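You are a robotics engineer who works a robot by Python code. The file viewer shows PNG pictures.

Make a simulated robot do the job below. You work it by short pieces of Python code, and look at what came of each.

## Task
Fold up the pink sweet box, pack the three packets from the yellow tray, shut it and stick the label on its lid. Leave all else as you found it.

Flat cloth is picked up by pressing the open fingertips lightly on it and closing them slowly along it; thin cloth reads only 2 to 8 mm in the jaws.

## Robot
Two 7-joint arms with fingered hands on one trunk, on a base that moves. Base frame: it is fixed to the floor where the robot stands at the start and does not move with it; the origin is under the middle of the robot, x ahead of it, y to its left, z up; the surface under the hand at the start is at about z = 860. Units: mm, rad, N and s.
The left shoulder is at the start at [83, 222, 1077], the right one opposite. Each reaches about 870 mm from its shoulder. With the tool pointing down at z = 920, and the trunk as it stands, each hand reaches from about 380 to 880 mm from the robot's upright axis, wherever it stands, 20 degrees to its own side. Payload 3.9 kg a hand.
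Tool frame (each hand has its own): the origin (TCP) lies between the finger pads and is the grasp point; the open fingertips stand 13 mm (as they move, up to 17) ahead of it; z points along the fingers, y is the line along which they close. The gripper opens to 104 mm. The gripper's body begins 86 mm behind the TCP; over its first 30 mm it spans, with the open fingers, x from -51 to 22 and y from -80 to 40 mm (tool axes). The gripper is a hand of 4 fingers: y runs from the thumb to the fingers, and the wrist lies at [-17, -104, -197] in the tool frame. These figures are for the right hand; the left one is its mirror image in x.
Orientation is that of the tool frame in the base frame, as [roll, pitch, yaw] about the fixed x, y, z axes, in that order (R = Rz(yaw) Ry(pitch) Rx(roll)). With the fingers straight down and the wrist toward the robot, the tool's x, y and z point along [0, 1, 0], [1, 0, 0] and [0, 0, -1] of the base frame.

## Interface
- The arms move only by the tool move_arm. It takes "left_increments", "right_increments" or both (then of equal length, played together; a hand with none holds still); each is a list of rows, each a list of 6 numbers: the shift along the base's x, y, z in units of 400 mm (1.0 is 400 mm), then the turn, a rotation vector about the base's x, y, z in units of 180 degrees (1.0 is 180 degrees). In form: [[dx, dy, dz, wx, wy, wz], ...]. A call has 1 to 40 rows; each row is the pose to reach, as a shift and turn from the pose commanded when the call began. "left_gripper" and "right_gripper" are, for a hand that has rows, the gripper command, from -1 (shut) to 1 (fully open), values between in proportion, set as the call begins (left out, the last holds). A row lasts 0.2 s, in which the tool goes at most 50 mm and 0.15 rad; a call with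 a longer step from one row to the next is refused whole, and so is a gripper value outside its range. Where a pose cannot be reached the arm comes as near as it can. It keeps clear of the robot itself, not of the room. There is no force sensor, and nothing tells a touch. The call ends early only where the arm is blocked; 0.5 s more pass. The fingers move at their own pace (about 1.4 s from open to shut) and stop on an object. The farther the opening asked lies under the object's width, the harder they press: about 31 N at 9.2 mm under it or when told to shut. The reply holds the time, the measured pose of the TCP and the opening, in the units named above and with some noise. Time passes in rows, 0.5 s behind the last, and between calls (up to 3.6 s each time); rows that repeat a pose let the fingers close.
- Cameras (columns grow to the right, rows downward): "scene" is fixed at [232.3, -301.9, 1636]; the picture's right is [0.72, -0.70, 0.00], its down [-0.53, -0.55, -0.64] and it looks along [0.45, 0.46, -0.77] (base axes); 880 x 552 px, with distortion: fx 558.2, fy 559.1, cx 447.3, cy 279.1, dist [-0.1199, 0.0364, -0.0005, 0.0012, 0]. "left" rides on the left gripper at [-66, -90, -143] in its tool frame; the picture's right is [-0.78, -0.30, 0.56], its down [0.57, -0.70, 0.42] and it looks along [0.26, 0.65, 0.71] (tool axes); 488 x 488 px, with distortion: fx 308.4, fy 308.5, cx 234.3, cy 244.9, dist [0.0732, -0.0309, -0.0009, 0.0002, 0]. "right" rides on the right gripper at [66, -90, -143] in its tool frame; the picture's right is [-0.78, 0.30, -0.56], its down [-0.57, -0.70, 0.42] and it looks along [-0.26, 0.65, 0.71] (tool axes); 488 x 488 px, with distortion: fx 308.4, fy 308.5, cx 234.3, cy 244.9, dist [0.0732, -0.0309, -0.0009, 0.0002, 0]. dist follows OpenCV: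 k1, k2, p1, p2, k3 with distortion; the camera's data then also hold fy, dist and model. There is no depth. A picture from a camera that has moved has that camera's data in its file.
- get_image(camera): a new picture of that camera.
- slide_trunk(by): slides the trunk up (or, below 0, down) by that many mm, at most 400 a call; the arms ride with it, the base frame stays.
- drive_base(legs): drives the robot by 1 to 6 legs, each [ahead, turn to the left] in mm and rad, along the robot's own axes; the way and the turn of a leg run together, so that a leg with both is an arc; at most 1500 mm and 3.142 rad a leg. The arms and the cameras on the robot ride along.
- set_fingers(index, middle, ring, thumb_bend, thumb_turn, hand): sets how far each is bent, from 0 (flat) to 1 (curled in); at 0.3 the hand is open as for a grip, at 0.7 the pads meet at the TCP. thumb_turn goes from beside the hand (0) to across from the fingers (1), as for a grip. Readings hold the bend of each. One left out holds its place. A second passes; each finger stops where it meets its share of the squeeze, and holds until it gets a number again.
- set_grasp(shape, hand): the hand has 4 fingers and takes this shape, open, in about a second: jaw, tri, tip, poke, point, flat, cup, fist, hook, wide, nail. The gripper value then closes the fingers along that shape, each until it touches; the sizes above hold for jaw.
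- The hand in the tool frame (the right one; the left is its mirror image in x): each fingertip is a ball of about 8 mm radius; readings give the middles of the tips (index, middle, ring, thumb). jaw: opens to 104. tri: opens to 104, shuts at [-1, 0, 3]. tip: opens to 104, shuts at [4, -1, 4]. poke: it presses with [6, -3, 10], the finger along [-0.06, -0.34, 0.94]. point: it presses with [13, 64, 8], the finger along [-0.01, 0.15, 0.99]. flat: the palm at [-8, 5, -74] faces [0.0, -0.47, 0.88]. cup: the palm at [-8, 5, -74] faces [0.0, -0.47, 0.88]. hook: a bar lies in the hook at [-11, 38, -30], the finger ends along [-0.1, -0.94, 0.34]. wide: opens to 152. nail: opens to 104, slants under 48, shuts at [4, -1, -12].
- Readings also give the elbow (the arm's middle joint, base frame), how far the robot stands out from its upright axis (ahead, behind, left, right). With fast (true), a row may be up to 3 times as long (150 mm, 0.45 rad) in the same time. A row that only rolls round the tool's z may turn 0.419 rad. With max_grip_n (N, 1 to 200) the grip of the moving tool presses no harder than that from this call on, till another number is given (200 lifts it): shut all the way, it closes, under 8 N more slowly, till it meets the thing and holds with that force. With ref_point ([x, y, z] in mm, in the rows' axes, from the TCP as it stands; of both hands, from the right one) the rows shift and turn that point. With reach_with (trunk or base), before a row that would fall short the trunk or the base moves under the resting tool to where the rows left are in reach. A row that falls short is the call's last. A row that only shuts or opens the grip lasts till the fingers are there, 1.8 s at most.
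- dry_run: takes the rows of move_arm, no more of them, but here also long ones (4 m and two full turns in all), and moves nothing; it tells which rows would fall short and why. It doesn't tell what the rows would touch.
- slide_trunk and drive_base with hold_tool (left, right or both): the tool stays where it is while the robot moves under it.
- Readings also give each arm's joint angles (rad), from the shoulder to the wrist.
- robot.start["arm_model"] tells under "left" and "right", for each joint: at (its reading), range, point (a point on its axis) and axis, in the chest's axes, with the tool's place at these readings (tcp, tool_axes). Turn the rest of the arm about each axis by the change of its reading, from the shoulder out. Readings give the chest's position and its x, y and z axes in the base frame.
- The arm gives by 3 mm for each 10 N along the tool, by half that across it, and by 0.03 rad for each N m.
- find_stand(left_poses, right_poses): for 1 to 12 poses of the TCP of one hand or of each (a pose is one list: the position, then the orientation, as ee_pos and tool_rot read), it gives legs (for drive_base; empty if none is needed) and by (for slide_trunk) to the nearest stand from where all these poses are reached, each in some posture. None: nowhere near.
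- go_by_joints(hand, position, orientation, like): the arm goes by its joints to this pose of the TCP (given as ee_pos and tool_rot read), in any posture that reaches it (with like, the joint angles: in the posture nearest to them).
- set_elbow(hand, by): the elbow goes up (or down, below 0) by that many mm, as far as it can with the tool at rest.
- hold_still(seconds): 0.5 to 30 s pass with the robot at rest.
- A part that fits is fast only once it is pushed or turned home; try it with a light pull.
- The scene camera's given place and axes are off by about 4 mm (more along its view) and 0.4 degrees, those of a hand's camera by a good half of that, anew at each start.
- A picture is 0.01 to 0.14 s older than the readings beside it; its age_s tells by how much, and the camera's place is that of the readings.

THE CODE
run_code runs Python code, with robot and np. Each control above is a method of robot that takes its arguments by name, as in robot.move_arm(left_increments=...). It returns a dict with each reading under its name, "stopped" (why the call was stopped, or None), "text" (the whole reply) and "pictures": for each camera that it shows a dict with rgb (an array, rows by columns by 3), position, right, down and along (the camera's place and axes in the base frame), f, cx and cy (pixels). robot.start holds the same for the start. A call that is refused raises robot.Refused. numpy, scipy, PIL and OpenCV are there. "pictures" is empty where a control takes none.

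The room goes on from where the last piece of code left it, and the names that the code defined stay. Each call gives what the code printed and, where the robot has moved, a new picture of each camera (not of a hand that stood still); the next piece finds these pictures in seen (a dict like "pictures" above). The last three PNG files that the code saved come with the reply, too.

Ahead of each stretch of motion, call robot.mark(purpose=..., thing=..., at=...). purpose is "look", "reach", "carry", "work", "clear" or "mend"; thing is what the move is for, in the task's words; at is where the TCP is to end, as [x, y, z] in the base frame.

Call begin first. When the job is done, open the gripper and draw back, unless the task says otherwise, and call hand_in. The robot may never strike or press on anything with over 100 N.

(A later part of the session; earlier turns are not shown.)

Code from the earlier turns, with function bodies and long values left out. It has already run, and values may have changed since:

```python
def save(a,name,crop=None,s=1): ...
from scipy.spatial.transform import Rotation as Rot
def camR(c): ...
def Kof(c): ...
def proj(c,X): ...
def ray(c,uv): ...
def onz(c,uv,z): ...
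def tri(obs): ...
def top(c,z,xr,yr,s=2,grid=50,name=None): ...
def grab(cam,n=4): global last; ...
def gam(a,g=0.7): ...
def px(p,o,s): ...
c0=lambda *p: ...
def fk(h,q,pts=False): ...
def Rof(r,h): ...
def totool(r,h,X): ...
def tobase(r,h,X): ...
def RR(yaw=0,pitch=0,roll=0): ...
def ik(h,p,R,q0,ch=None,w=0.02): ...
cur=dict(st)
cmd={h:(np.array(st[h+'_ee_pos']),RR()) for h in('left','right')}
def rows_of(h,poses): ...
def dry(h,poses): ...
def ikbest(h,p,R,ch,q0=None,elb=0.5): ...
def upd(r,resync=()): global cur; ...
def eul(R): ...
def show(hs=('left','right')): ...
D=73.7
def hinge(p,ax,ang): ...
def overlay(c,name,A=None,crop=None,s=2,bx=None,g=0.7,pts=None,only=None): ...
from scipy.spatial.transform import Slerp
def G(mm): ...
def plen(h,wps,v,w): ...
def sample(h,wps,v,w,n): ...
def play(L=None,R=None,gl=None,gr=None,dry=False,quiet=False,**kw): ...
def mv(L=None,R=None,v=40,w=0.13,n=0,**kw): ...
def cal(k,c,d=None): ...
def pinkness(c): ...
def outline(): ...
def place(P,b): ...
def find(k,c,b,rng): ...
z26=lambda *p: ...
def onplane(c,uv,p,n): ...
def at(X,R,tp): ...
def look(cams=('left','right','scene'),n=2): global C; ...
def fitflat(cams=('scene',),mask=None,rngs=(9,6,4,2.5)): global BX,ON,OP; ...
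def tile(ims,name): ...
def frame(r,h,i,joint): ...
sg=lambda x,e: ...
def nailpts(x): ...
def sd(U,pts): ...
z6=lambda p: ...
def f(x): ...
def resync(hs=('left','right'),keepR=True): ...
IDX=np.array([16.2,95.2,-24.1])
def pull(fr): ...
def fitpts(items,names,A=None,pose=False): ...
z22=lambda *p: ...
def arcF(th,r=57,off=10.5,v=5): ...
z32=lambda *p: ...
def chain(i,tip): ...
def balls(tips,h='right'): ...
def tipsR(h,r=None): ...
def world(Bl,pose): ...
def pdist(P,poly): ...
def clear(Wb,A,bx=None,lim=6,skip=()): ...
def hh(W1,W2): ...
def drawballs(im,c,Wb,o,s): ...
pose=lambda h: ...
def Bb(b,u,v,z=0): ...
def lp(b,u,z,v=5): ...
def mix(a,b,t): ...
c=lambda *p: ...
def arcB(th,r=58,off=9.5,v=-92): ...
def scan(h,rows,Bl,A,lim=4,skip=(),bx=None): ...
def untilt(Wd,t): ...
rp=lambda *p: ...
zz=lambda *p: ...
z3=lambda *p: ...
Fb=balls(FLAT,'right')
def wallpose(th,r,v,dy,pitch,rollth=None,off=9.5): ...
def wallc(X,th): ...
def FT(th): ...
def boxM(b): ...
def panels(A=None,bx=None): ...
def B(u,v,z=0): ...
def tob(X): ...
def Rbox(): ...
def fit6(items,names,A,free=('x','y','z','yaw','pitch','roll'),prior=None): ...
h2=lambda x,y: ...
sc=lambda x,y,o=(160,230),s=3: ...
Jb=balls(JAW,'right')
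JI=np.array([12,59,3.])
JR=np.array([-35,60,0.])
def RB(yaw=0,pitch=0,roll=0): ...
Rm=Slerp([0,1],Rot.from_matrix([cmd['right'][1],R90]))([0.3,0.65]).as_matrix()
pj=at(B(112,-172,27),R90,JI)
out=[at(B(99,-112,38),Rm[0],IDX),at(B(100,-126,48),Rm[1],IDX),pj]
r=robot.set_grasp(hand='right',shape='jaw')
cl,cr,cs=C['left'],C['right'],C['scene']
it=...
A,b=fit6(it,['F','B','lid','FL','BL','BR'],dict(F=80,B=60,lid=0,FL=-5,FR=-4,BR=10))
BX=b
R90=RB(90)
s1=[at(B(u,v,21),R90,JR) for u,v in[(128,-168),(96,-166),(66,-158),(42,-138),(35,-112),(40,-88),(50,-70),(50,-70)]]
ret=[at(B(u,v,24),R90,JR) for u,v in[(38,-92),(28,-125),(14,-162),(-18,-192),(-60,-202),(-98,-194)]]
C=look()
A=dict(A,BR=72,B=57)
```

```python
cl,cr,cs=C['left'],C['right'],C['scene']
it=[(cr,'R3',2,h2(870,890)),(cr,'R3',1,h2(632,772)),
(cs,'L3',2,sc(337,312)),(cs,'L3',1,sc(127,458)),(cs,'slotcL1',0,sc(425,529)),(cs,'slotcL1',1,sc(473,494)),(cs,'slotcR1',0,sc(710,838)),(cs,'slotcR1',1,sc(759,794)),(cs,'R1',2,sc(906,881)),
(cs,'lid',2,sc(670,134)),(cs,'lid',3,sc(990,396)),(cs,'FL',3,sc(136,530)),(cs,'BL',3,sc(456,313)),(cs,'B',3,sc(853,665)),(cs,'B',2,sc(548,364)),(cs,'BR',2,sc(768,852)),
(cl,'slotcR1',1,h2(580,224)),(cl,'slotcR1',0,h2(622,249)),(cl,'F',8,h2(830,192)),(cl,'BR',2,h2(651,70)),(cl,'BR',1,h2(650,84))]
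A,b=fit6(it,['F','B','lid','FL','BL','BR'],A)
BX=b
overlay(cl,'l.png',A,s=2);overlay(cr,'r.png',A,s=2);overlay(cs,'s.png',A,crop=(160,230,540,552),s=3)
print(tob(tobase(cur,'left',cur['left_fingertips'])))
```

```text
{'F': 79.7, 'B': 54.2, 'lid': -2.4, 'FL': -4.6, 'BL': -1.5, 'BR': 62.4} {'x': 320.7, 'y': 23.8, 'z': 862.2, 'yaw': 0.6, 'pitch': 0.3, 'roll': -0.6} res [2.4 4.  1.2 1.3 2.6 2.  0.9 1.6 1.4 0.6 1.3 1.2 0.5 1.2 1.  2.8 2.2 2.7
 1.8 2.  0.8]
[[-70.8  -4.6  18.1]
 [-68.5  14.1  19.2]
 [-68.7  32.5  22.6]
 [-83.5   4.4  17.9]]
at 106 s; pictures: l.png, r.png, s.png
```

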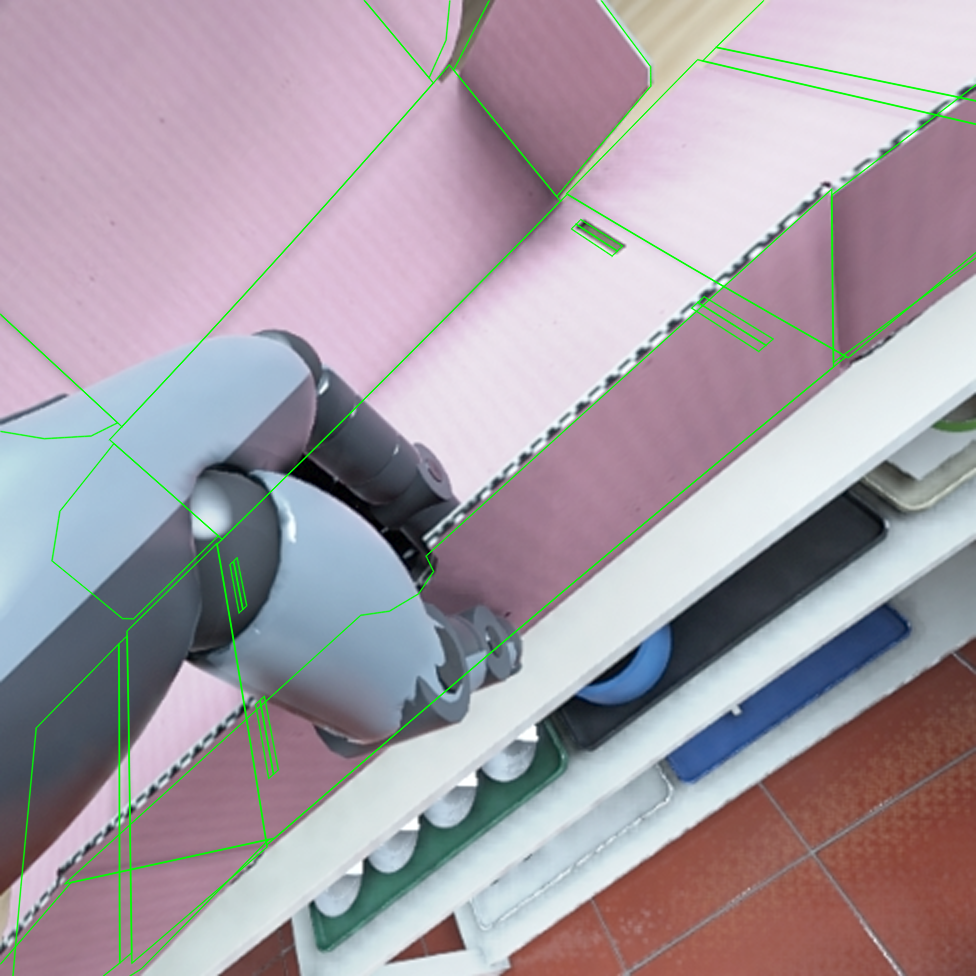

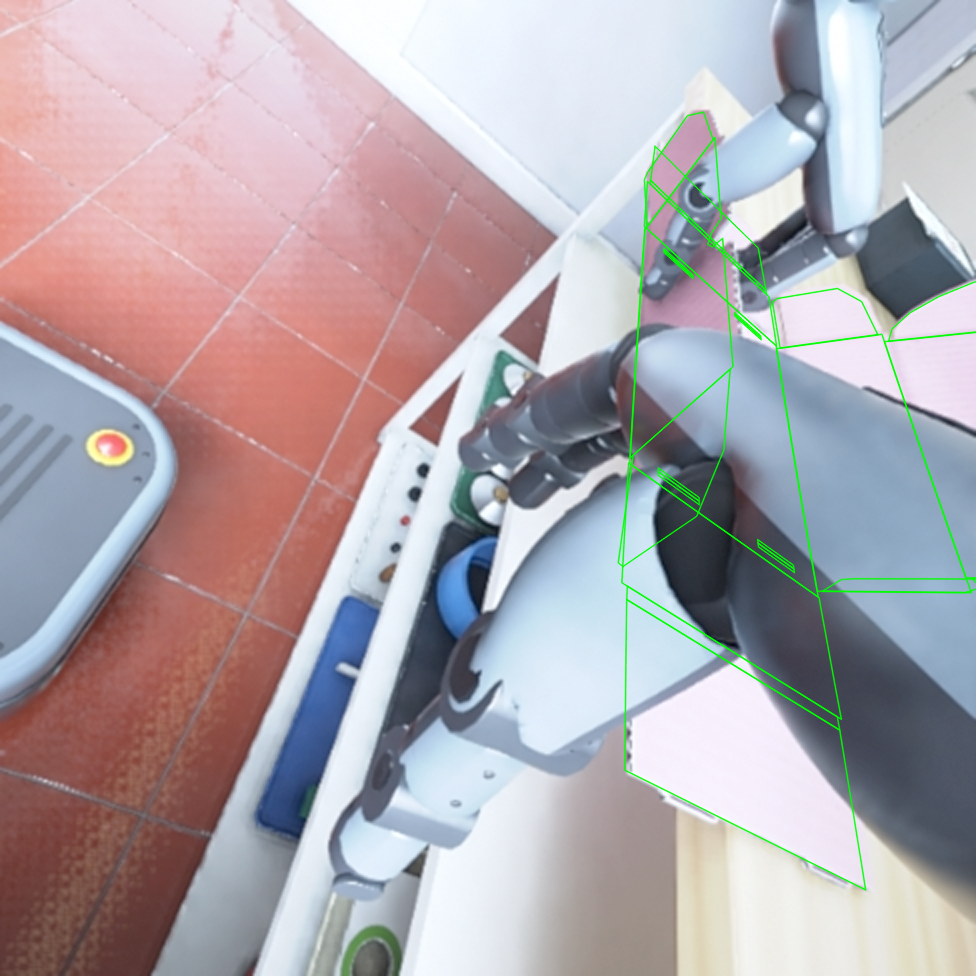

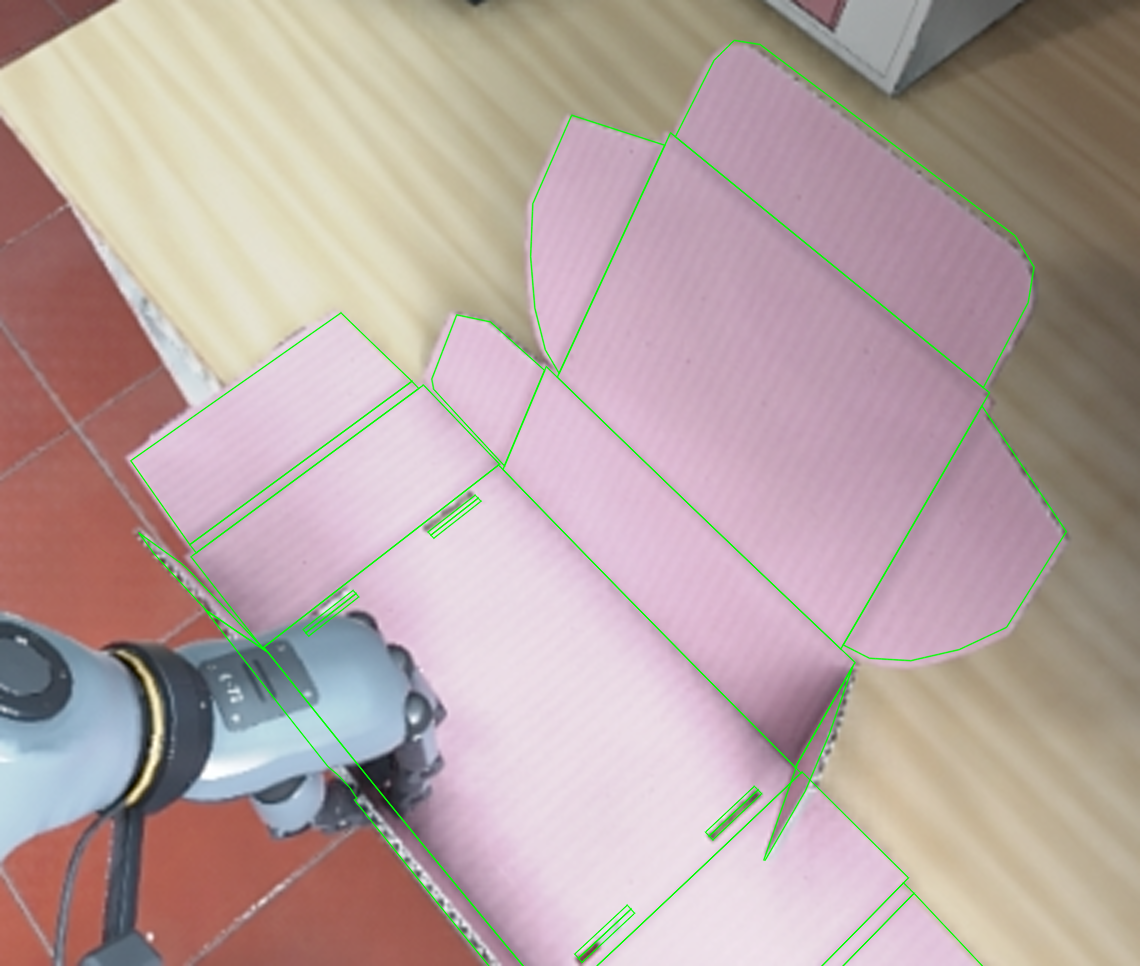

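```python
BX.update(pitch=0,roll=0,z=863)
print(tob(cmd['right'][0]+cmd['right'][1]@JR))
R90=RB(90)
s2=[at(B(u,v,24),RB(y),JI) for u,v,y in[(-143,-172,87),(-112,-167,90),(-80,-165,90),(-50,-155,90),(-31,-132,90),(-29,-105,90),(-37,-82,90),(-50,-68,90),(-50,-68,90)]]
up=[at(B(u,v,z),RB(90,p),JI) for u,v,z,p in[(-30,-74,30,2),(5,-66,45,6),(40,-52,56,10)]]
Wl=world(balls(tipsR('left'),'left'),pose('left'))
for p in s2+up: print(hh(world(Jb,p),Wl),clear(world(Jb,p),A,lim=8,skip=('FR',)))
robot.mark(purpose='work',thing='right front ear of the pink sweet box',at=[float(x) for x in s2[-1][0].round(0)])
if play(R=s2+up,dry=True):
    play(R=s2+up); show(['left'])
    C=look()
    A=dict(A,FR=75)
    overlay(C['left'],'l.png',A,s=2);overlay(C['right'],'r.png',A,s=2);overlay(C['scene'],'s.png',A,crop=(160,230,540,552),s=3)
```

```text
[[-120.3 -191.8   24.3]]
('index0', 'cam', 136.1) {}
('middle2', 'index1', 136.1) {}
('middle2', 'index1', 129.7) {}
('middle2', 'index1', 121.6) {}
('middle2', 'index1', 104.3) {'BR': ('ring2', 7.6)}
('middle2', 'index1', 80.5) {}
('middle1', 'index1', 56.6) {}
('middle1', 'index1', 38.3) {}
('middle1', 'index1', 38.3) {}
('middle2', 'index1', 53.3) {}
('indexT', 'index1', 61.7) {}
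('indexT', 'middle1', 80.4) {}
every row is in reach
t 109.4 stopped None chest [-178.9, -0.7, 1223.3]
right [373.7, -86.7, 911.1] err [-0.2 -0.4 -0.6] [-0.002 -0.     0.006] gap 99.3 jaw q [0.81, 0.9, -0.95, 1.33, -1.12, 1.08, 1.79]
    tips [[12.1, 58.1, 3.0], [-11.1, 59.4, 4.1], [-35.2, 58.6, 1.2], [0.8, -60.0, 1.7]] bend [0.31, 0.3, 0.3, 0.09, 0.97]
    base [[360.6, -29.2, 918.1], [383.8, -27.3, 917.3], [407.9, -28.2, 920.0], [373.9, -145.5, 899.1]]
t 109.4 stopped None chest [-178.9, -0.7, 1223.3]
left [247.4, 26.6, 883.7] err [-0.4 -1.5 -3.2] [-0.    -0.002  0.005] gap 1.5 wide q [0.76, 0.86, -1.41, 2.32, 0.2, -1.47, 1.56]
    tips [[-7.8, 3.7, 2.8], [11.0, 3.5, 1.9], [29.5, 0.5, -1.1], [0.7, -9.9, 1.7]] bend [0.71, 0.72, 0.72, 0.67, 1.0]
    base [[250.2, 18.4, 880.9], [252.2, 37.1, 881.8], [251.3, 55.8, 884.8], [237.7, 28.4, 882.0]]
at 109 s; pictures: scene, right, l.png, r.png, s.png
```

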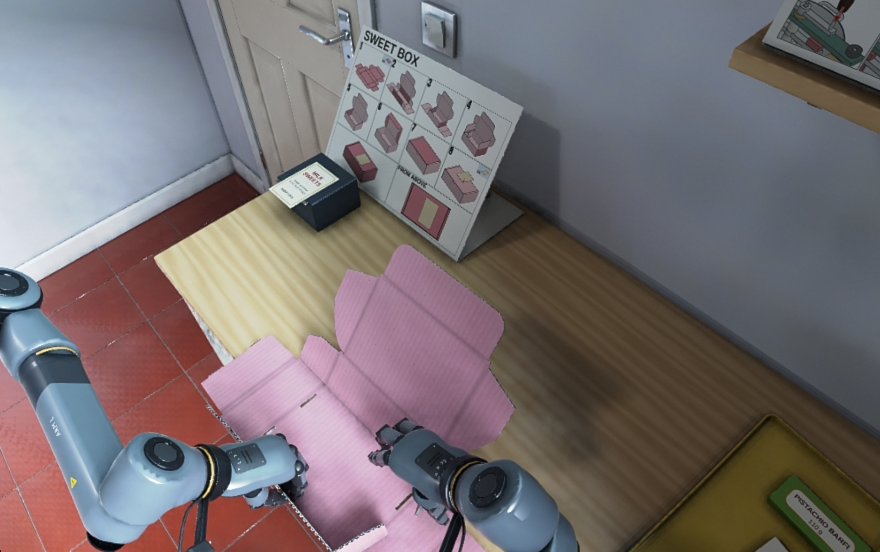

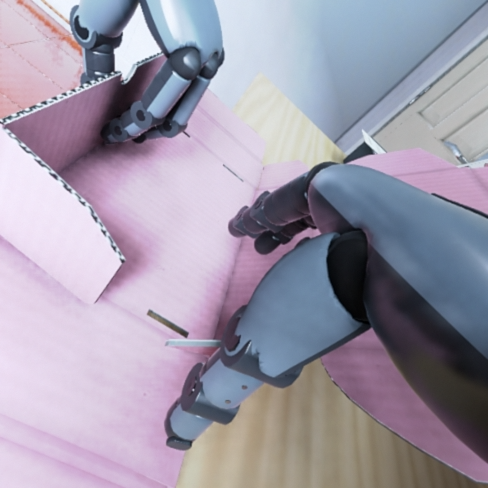

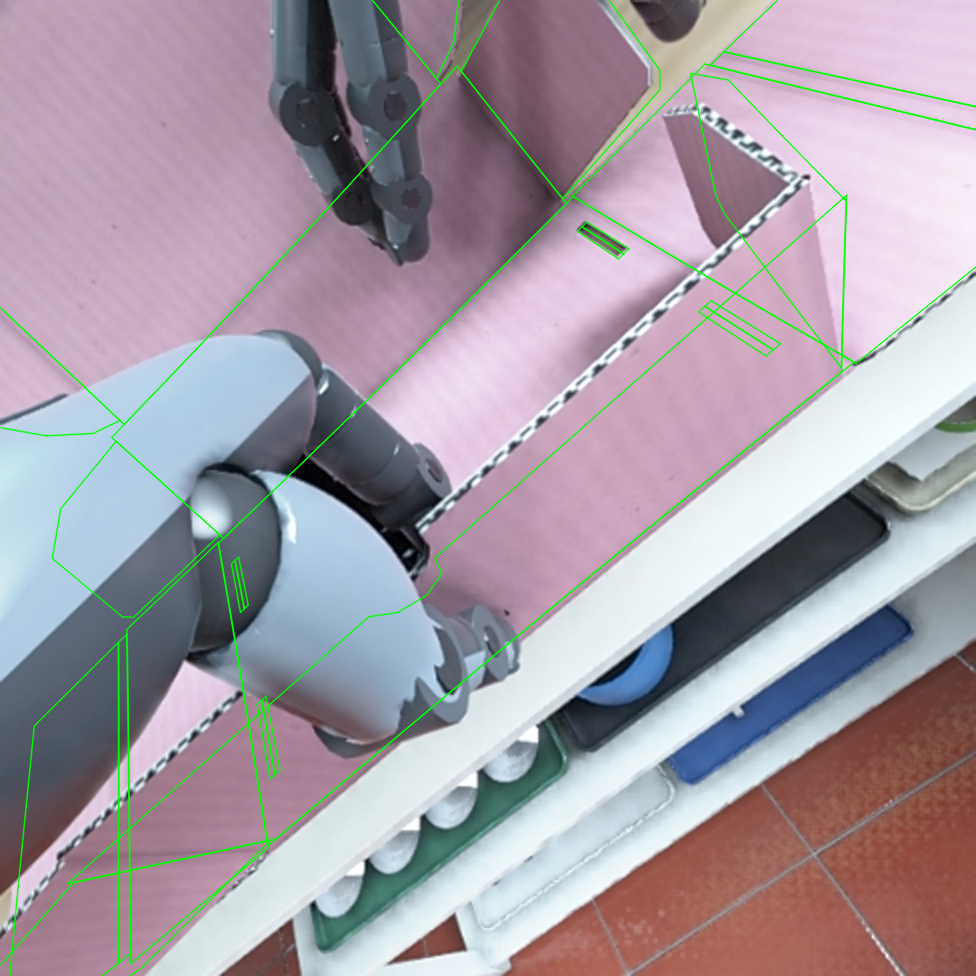

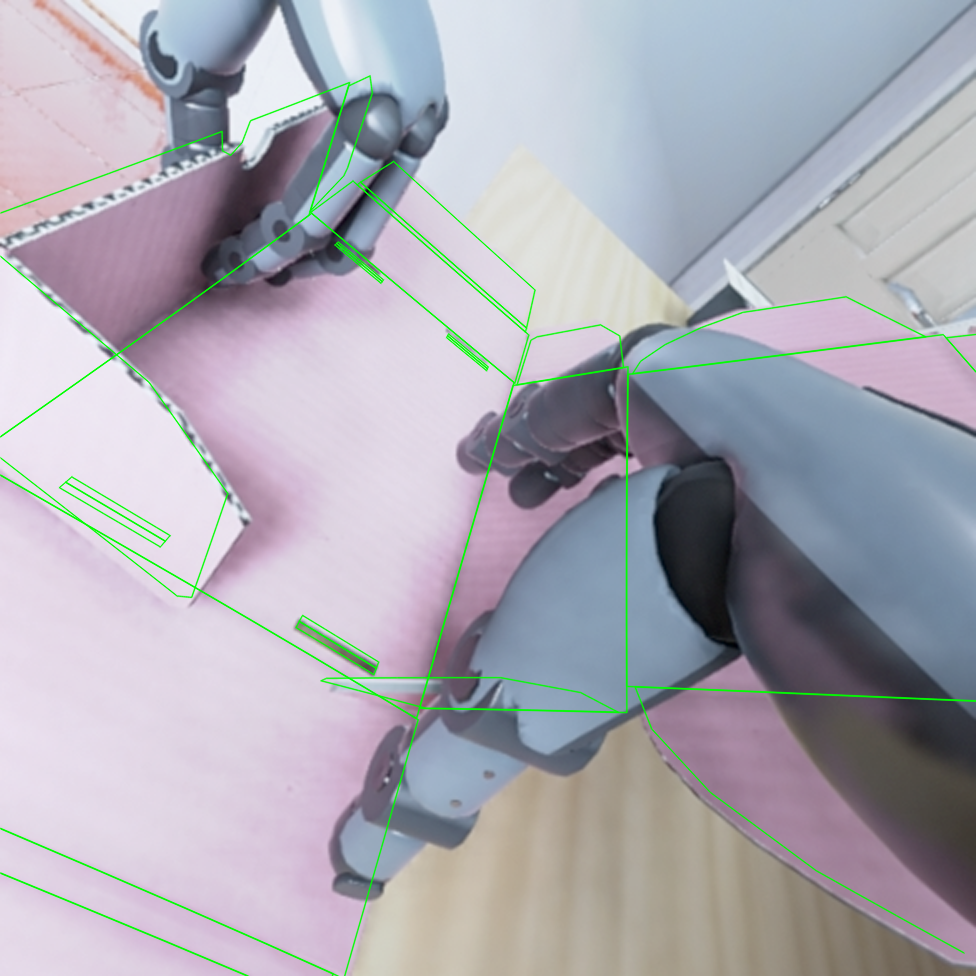

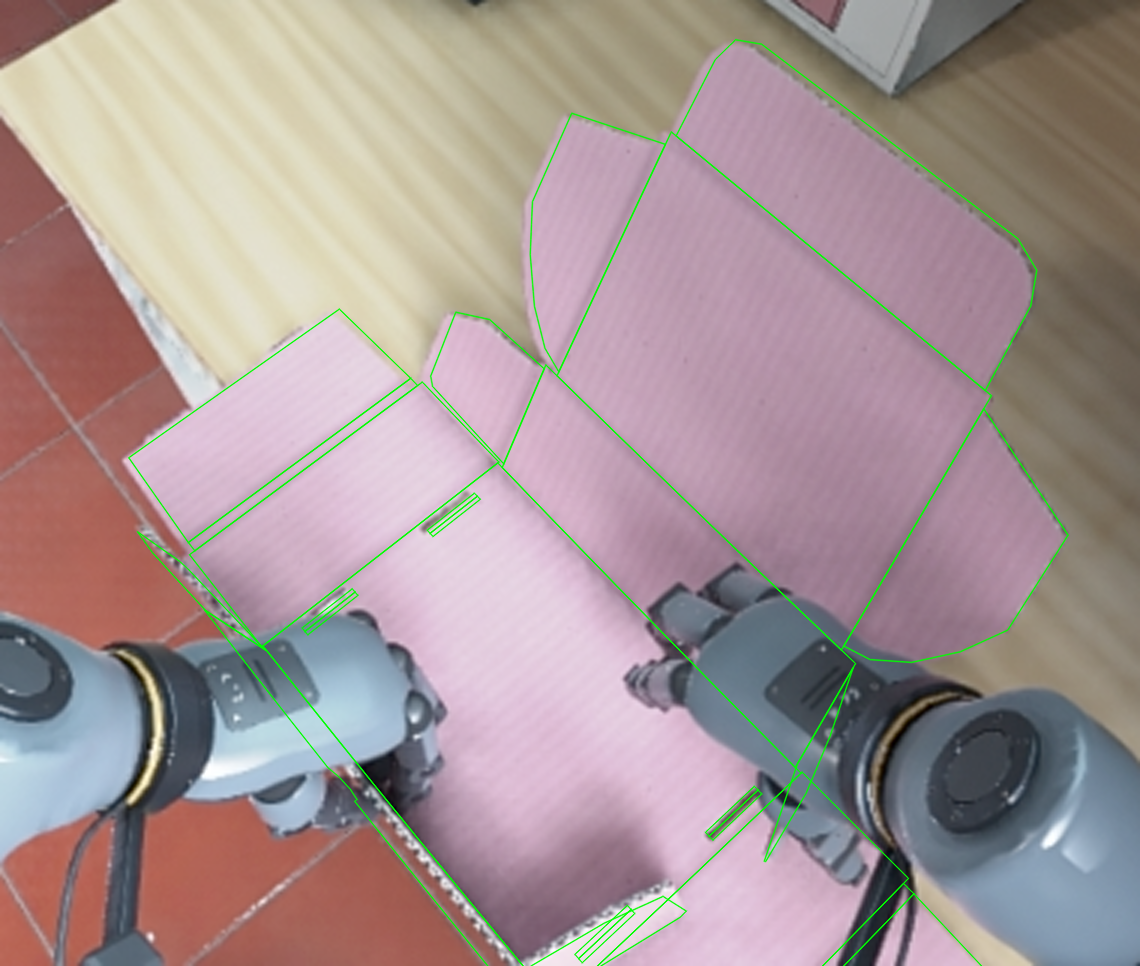

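```python
robot.mark(purpose='reach',thing='base and right back ear of the pink sweet box',at=[338,-70,862])
r=robot.set_fingers(hand='right',index=0.54,middle=0.54,ring=0.54,thumb_bend=0.3,thumb_turn=0.0); upd(r); show(['right'])
C=look()
cl,cr,cs=C['left'],C['right'],C['scene']
A=dict(A,F=87,FR=80)
overlay(cl,'l.png',A,s=2);overlay(cr,'r.png',A,s=2)
T=np.array(cur['right_fingertips'])
for p in(22,25,28,31):
    R=RB(90,p);w=T@R.T;pal=np.array([-8,5,-74])@R.T
    print(p,(w-w[:3].mean(0)).round(1).tolist(),(pal-w[:3].mean(0)).round(1))
```

```text
t 110.6 stopped None chest [-178.4, -0.5, 1223.3]
right [373.8, -87.0, 910.7] err [-0.1 -0.7 -1. ] [-0.004 -0.002  0.004] gap 101.3 fingers q [0.81, 0.9, -0.95, 1.33, -1.12, 1.08, 1.79]
    tips [[11.7, 44.5, 6.8], [-11.8, 29.0, 3.9], [-31.3, 29.2, 0.0], [57.6, -60.7, -13.1]] bend [0.38, 0.54, 0.54, 0.34, 0.59]
    base [[361.4, -42.2, 911.5], [385.1, -57.6, 911.8], [404.6, -57.7, 915.7], [317.2, -149.9, 913.2]]
22 [[-22.3, 10.5, 0.8], [1.4, -4.7, -2.3], [20.9, -5.8, 1.4], [-67.0, -95.0, -20.1]] [ -1.8 -56.2  61. ]
25 [[-22.3, 10.4, 1.4], [1.4, -4.6, -2.5], [20.9, -5.8, 1.1], [-67.0, -93.8, -25.0]] [ -1.8 -59.3  57.9]
28 [[-22.3, 10.3, 2.0], [1.4, -4.4, -2.8], [20.9, -5.9, 0.8], [-67.0, -92.4, -29.9]] [ -1.8 -62.3  54.8]
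31 [[-22.3, 10.2, 2.5], [1.4, -4.3, -3.0], [20.9, -5.9, 0.5], [-67.1, -90.7, -34.6]] [ -1.7 -65.   51.4]
at 111 s; pictures: scene, l.png, r.png
```

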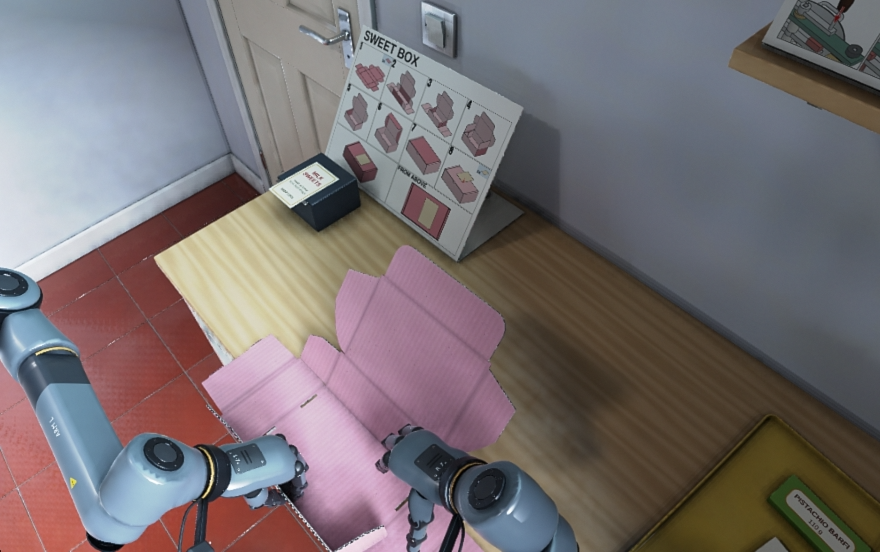

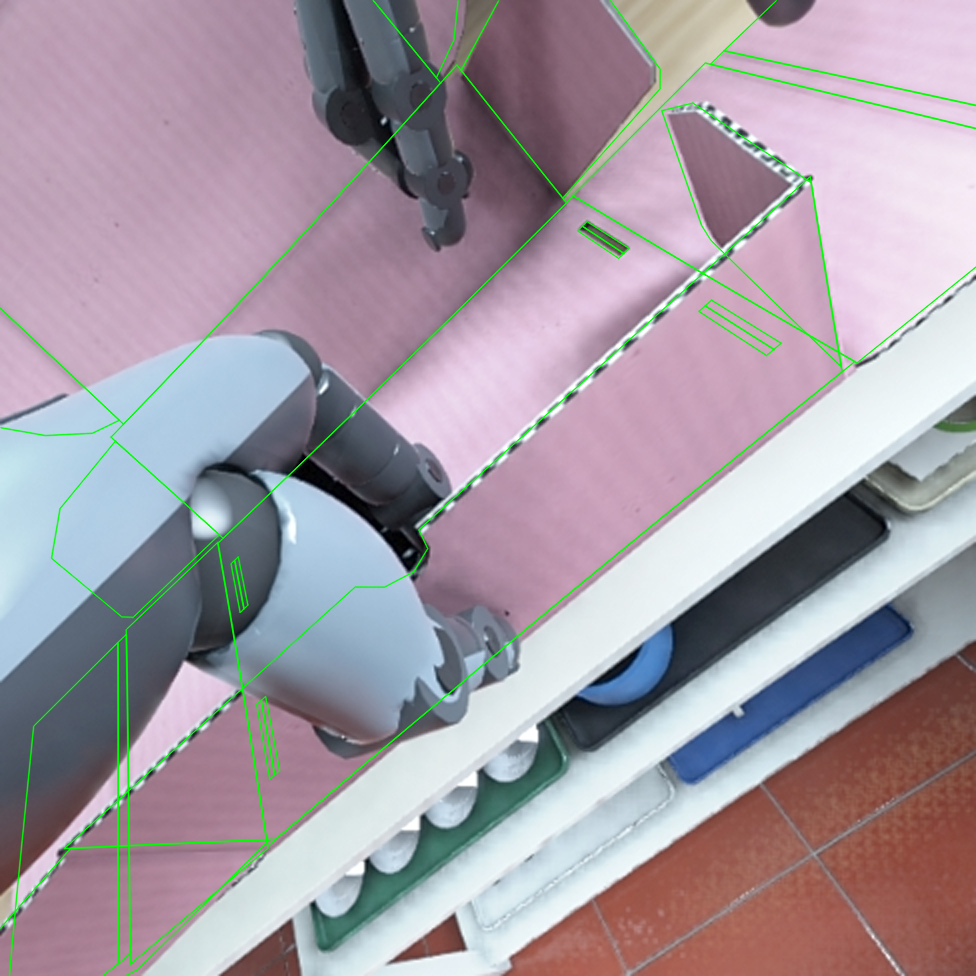

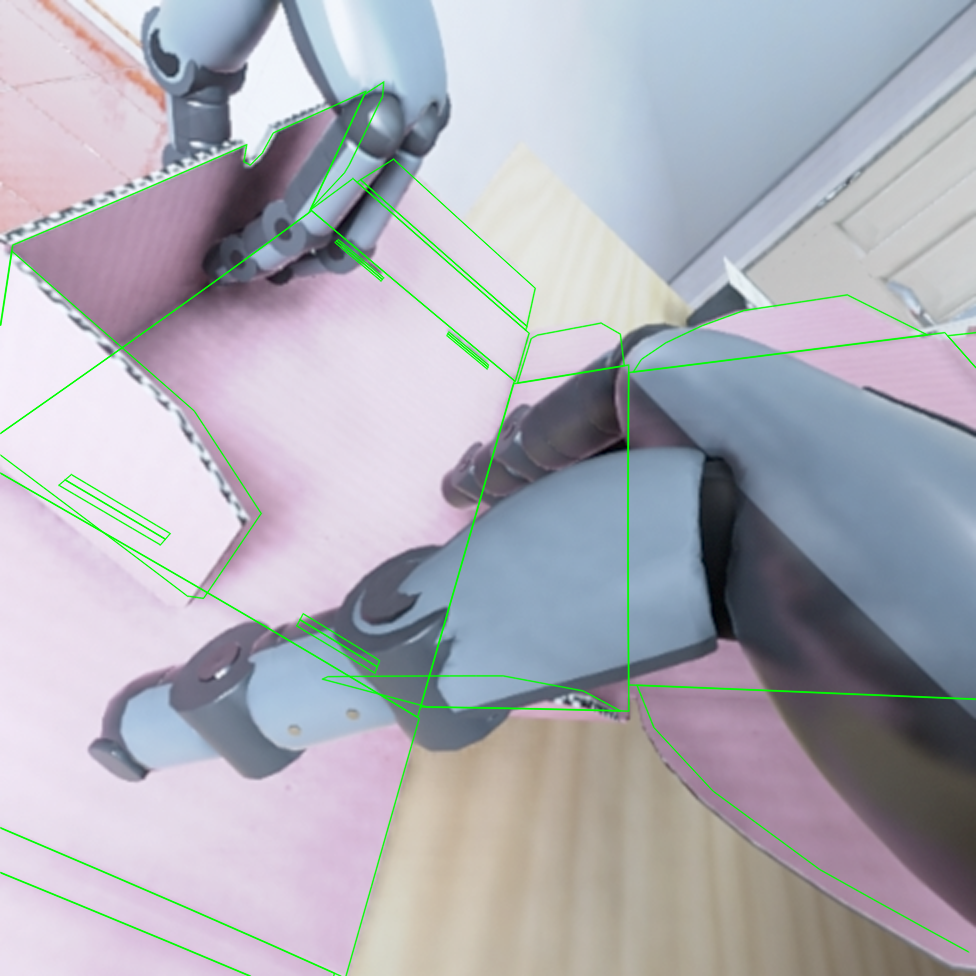

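```python
r=robot.get_image(camera='right'); print(r['text'][:1500])
save(r['pictures']['right']['rgb'],'r.png',s=2)
```

```text
taken
at 111 s; pictures: r.png
```

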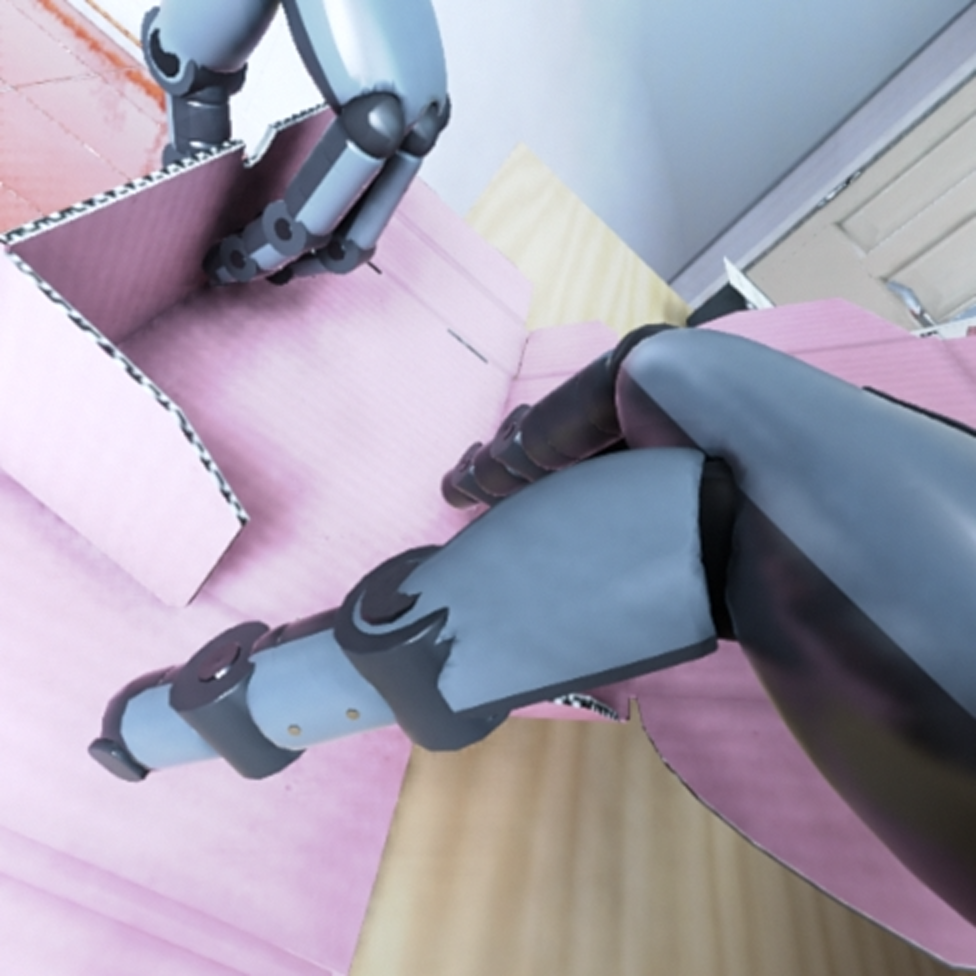

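```python
r=robot.set_fingers(hand='right',index=0.52,thumb_turn=0.0,thumb_bend=0.3); upd(r); show(['right'])
print([l for l in r['text'].split('\n') if l.split(':')[0] not in r])
T=np.array(cur['right_fingertips'])
for p in(20,23,26):
    R=RB(90,p);w=T@R.T;pal=np.array([-8,5,-74])@R.T
    print(p,(w-w[:3].mean(0)).round(1).tolist(),(pal-w[:3].mean(0)).round(1))
```

```text
t 111.9 stopped None chest [-178.5, -0.5, 1223.3]
right [373.8, -86.9, 910.8] err [-0.1 -0.6 -0.9] [-0.004 -0.002  0.004] gap 127.5 fingers q [0.81, 0.9, -0.95, 1.33, -1.12, 1.08, 1.79]
    tips [[10.9, 47.0, 5.6], [-11.8, 29.0, 3.9], [-31.3, 29.2, 0.0], [103.2, -39.8, -61.0]] bend [0.36, 0.54, 0.54, 0.36, 0.14]
    base [[362.2, -39.8, 913.2], [385.1, -57.5, 911.9], [404.6, -57.6, 915.8], [271.3, -138.1, 964.0]]
[]
20 [[-21.8, 11.8, 1.8], [1.1, -5.4, -2.8], [20.6, -6.4, 1.0], [-112.9, -93.6, 34.7]] [ -2.1 -54.7  62.2]
23 [[-21.8, 11.7, 2.4], [1.1, -5.3, -3.0], [20.6, -6.4, 0.6], [-112.9, -95.3, 29.8]] [ -2.1 -57.9  59.3]
26 [[-21.8, 11.5, 3.0], [1.1, -5.1, -3.3], [20.6, -6.4, 0.3], [-112.9, -96.7, 24.9]] [ -2.1 -60.9  56.2]
at 112 s; pictures: scene, right
```

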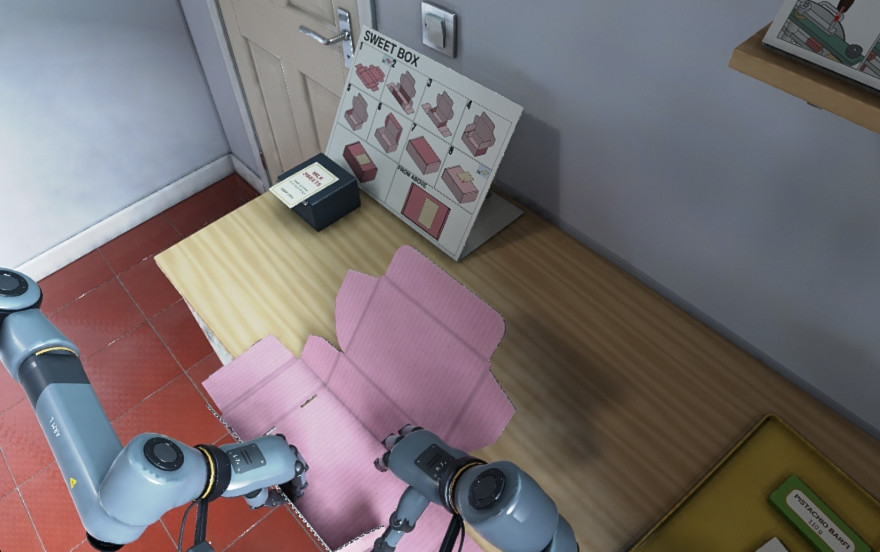

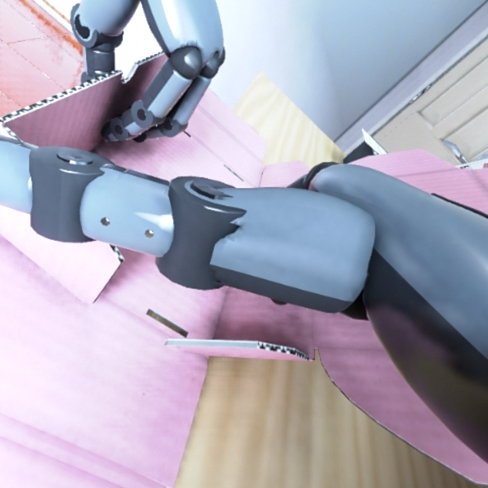

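```python
TH=np.array(cur['right_fingertips']);Hb=balls(TH,'right')
def hold(rot,rad=0,pitch=22,u=27,v=-77):
    p,R=at(B(u,v,8+rad),RB(90,pitch),TH[1]);M=Rot.from_rotvec(Rbox()@np.array([0,1,0])*np.radians(rot)).as_matrix();o=B(D,0,0)
    return (o+M@(p-o),M@R)
app=sample('right',[hold(31,10,v=-81)],30,0.125,5)
sw=[hold(r_,d,v=v) for r_,d,v in[(29,2,-80),(23,0,-79),(17,0,-78),(11,0,-77),(5,0,-77),(0,-1,-77)]]
Wl=world(balls(tipsR('left'),'left'),pose('left'))
for p,b_ in zip(app+sw,[54]*6+[56,62,68,74,80]): print(hh(world(Hb,p),Wl),clear(world(Hb,p),dict(A,B=b_),lim=7),tob(p[0]+p[1]@np.array([-8,5,-74])))
ok=play(R=app+sw,dry=True)
```

```text
('indexT', 'index0', 84.1) {} [[  63.2 -121.4  118.9]]
('indexT', 'index0', 81.2) {} [[  66.1 -124.3  114.4]]
('indexT', 'index0', 78.7) {} [[  68.6 -127.1  109. ]]
('indexT', 'index0', 76.5) {} [[  70.7 -129.8  102.7]]
('indexT', 'index0', 74.7) {} [[  72.3 -132.4   95.6]]
('indexT', 'index1', 70.4) {'BR': ('palm', 6.4)} [[  65.  -131.4   88.5]]
('indexT', 'index1', 66.6) {'BR': ('palm', 3.4)} [[  55.  -130.4   85.3]]
('indexT', 'index1', 64.5) {'BR': ('palm', 3.7)} [[  46.2 -129.4   82.9]]
('index2', 'index1', 63.6) {'BR': ('palm', 3.9)} [[  37.7 -128.4   79.6]]
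('index2', 'index1', 63.2) {'base': ('middleT', 2.7), 'BR': ('palm', 3.9), 'table': ('middleT', 6.7)} [[  29.6 -128.4   75.4]]
('index2', 'index1', 63.3) {'base': ('middleT', -2.3), 'BR': ('palm', 3.4), 'table': ('middleT', 1.7)} [[  23.2 -128.4   70.2]]
every row is in reach
at 112 s; pictures: scene
```

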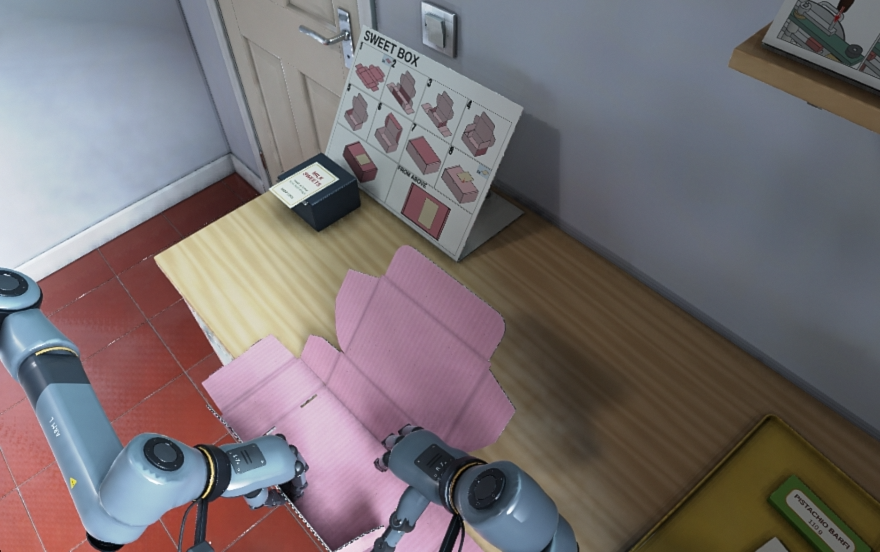

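```python
app=sample('right',[hold(31,10,24,v=-81)],30,0.125,5)
sw=[hold(r_,d,24,v=v) for r_,d,v in[(29,1,-80),(23,-1,-79),(17,-1,-78),(11,-1,-77),(5,-1,-77),(0,-3,-77)]]
play(R=app+sw); show(['left'])
print(tob(tobase(cur,'right',cur['right_fingertips'])))
C=look()
cl,cr,cs=C['left'],C['right'],C['scene']
A=dict(A,B=80,lid=0)
overlay(cl,'l.png',A,s=2);overlay(cr,'r.png',A,s=2);overlay(cs,'s.png',A,crop=(160,230,540,552),s=3)
```

```text
t 114.6 stopped None chest [-178.1, -0.8, 1222.7]
right [338.5, -82.1, 862.6] err [ 1.5 -1.   2.8] [ 0.005 -0.012  0.005] gap 136.1 fingers q [0.54, 0.84, -0.84, 1.33, -0.95, 1.03, 1.48]
    tips [[10.5, 47.9, 6.3], [-10.6, 29.7, 3.7], [-31.3, 29.2, 0.0], [108.4, -29.5, -79.4]] bend [0.36, 0.53, 0.54, 0.35, 0.0]
    base [[327.1, -36.0, 876.4], [348.5, -53.3, 871.6], [369.2, -55.0, 875.0], [230.4, -143.4, 921.6]]
t 114.6 stopped None chest [-178.1, -0.8, 1222.7]
left [247.1, 26.7, 883.3] err [-0.7 -1.4 -3.7] [-0.    -0.002  0.005] gap 1.0 wide q [0.76, 0.86, -1.41, 2.32, 0.2, -1.47, 1.56]
    tips [[-7.8, 3.7, 2.8], [11.0, 3.5, 1.9], [29.9, 0.6, 0.5], [0.3, -10.4, 2.1]] bend [0.71, 0.72, 0.72, 0.67, 1.0]
    base [[249.9, 18.5, 880.5], [251.9, 37.2, 881.4], [251.2, 56.3, 882.8], [236.8, 28.2, 881.2]]
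[[   5.7  -59.9   13.4]
 [  27.   -77.4    8.6]
 [  47.7  -79.3   12. ]
 [ -92.1 -166.2   58.6]]
at 115 s; pictures: scene, right, l.png, r.png, s.png
```

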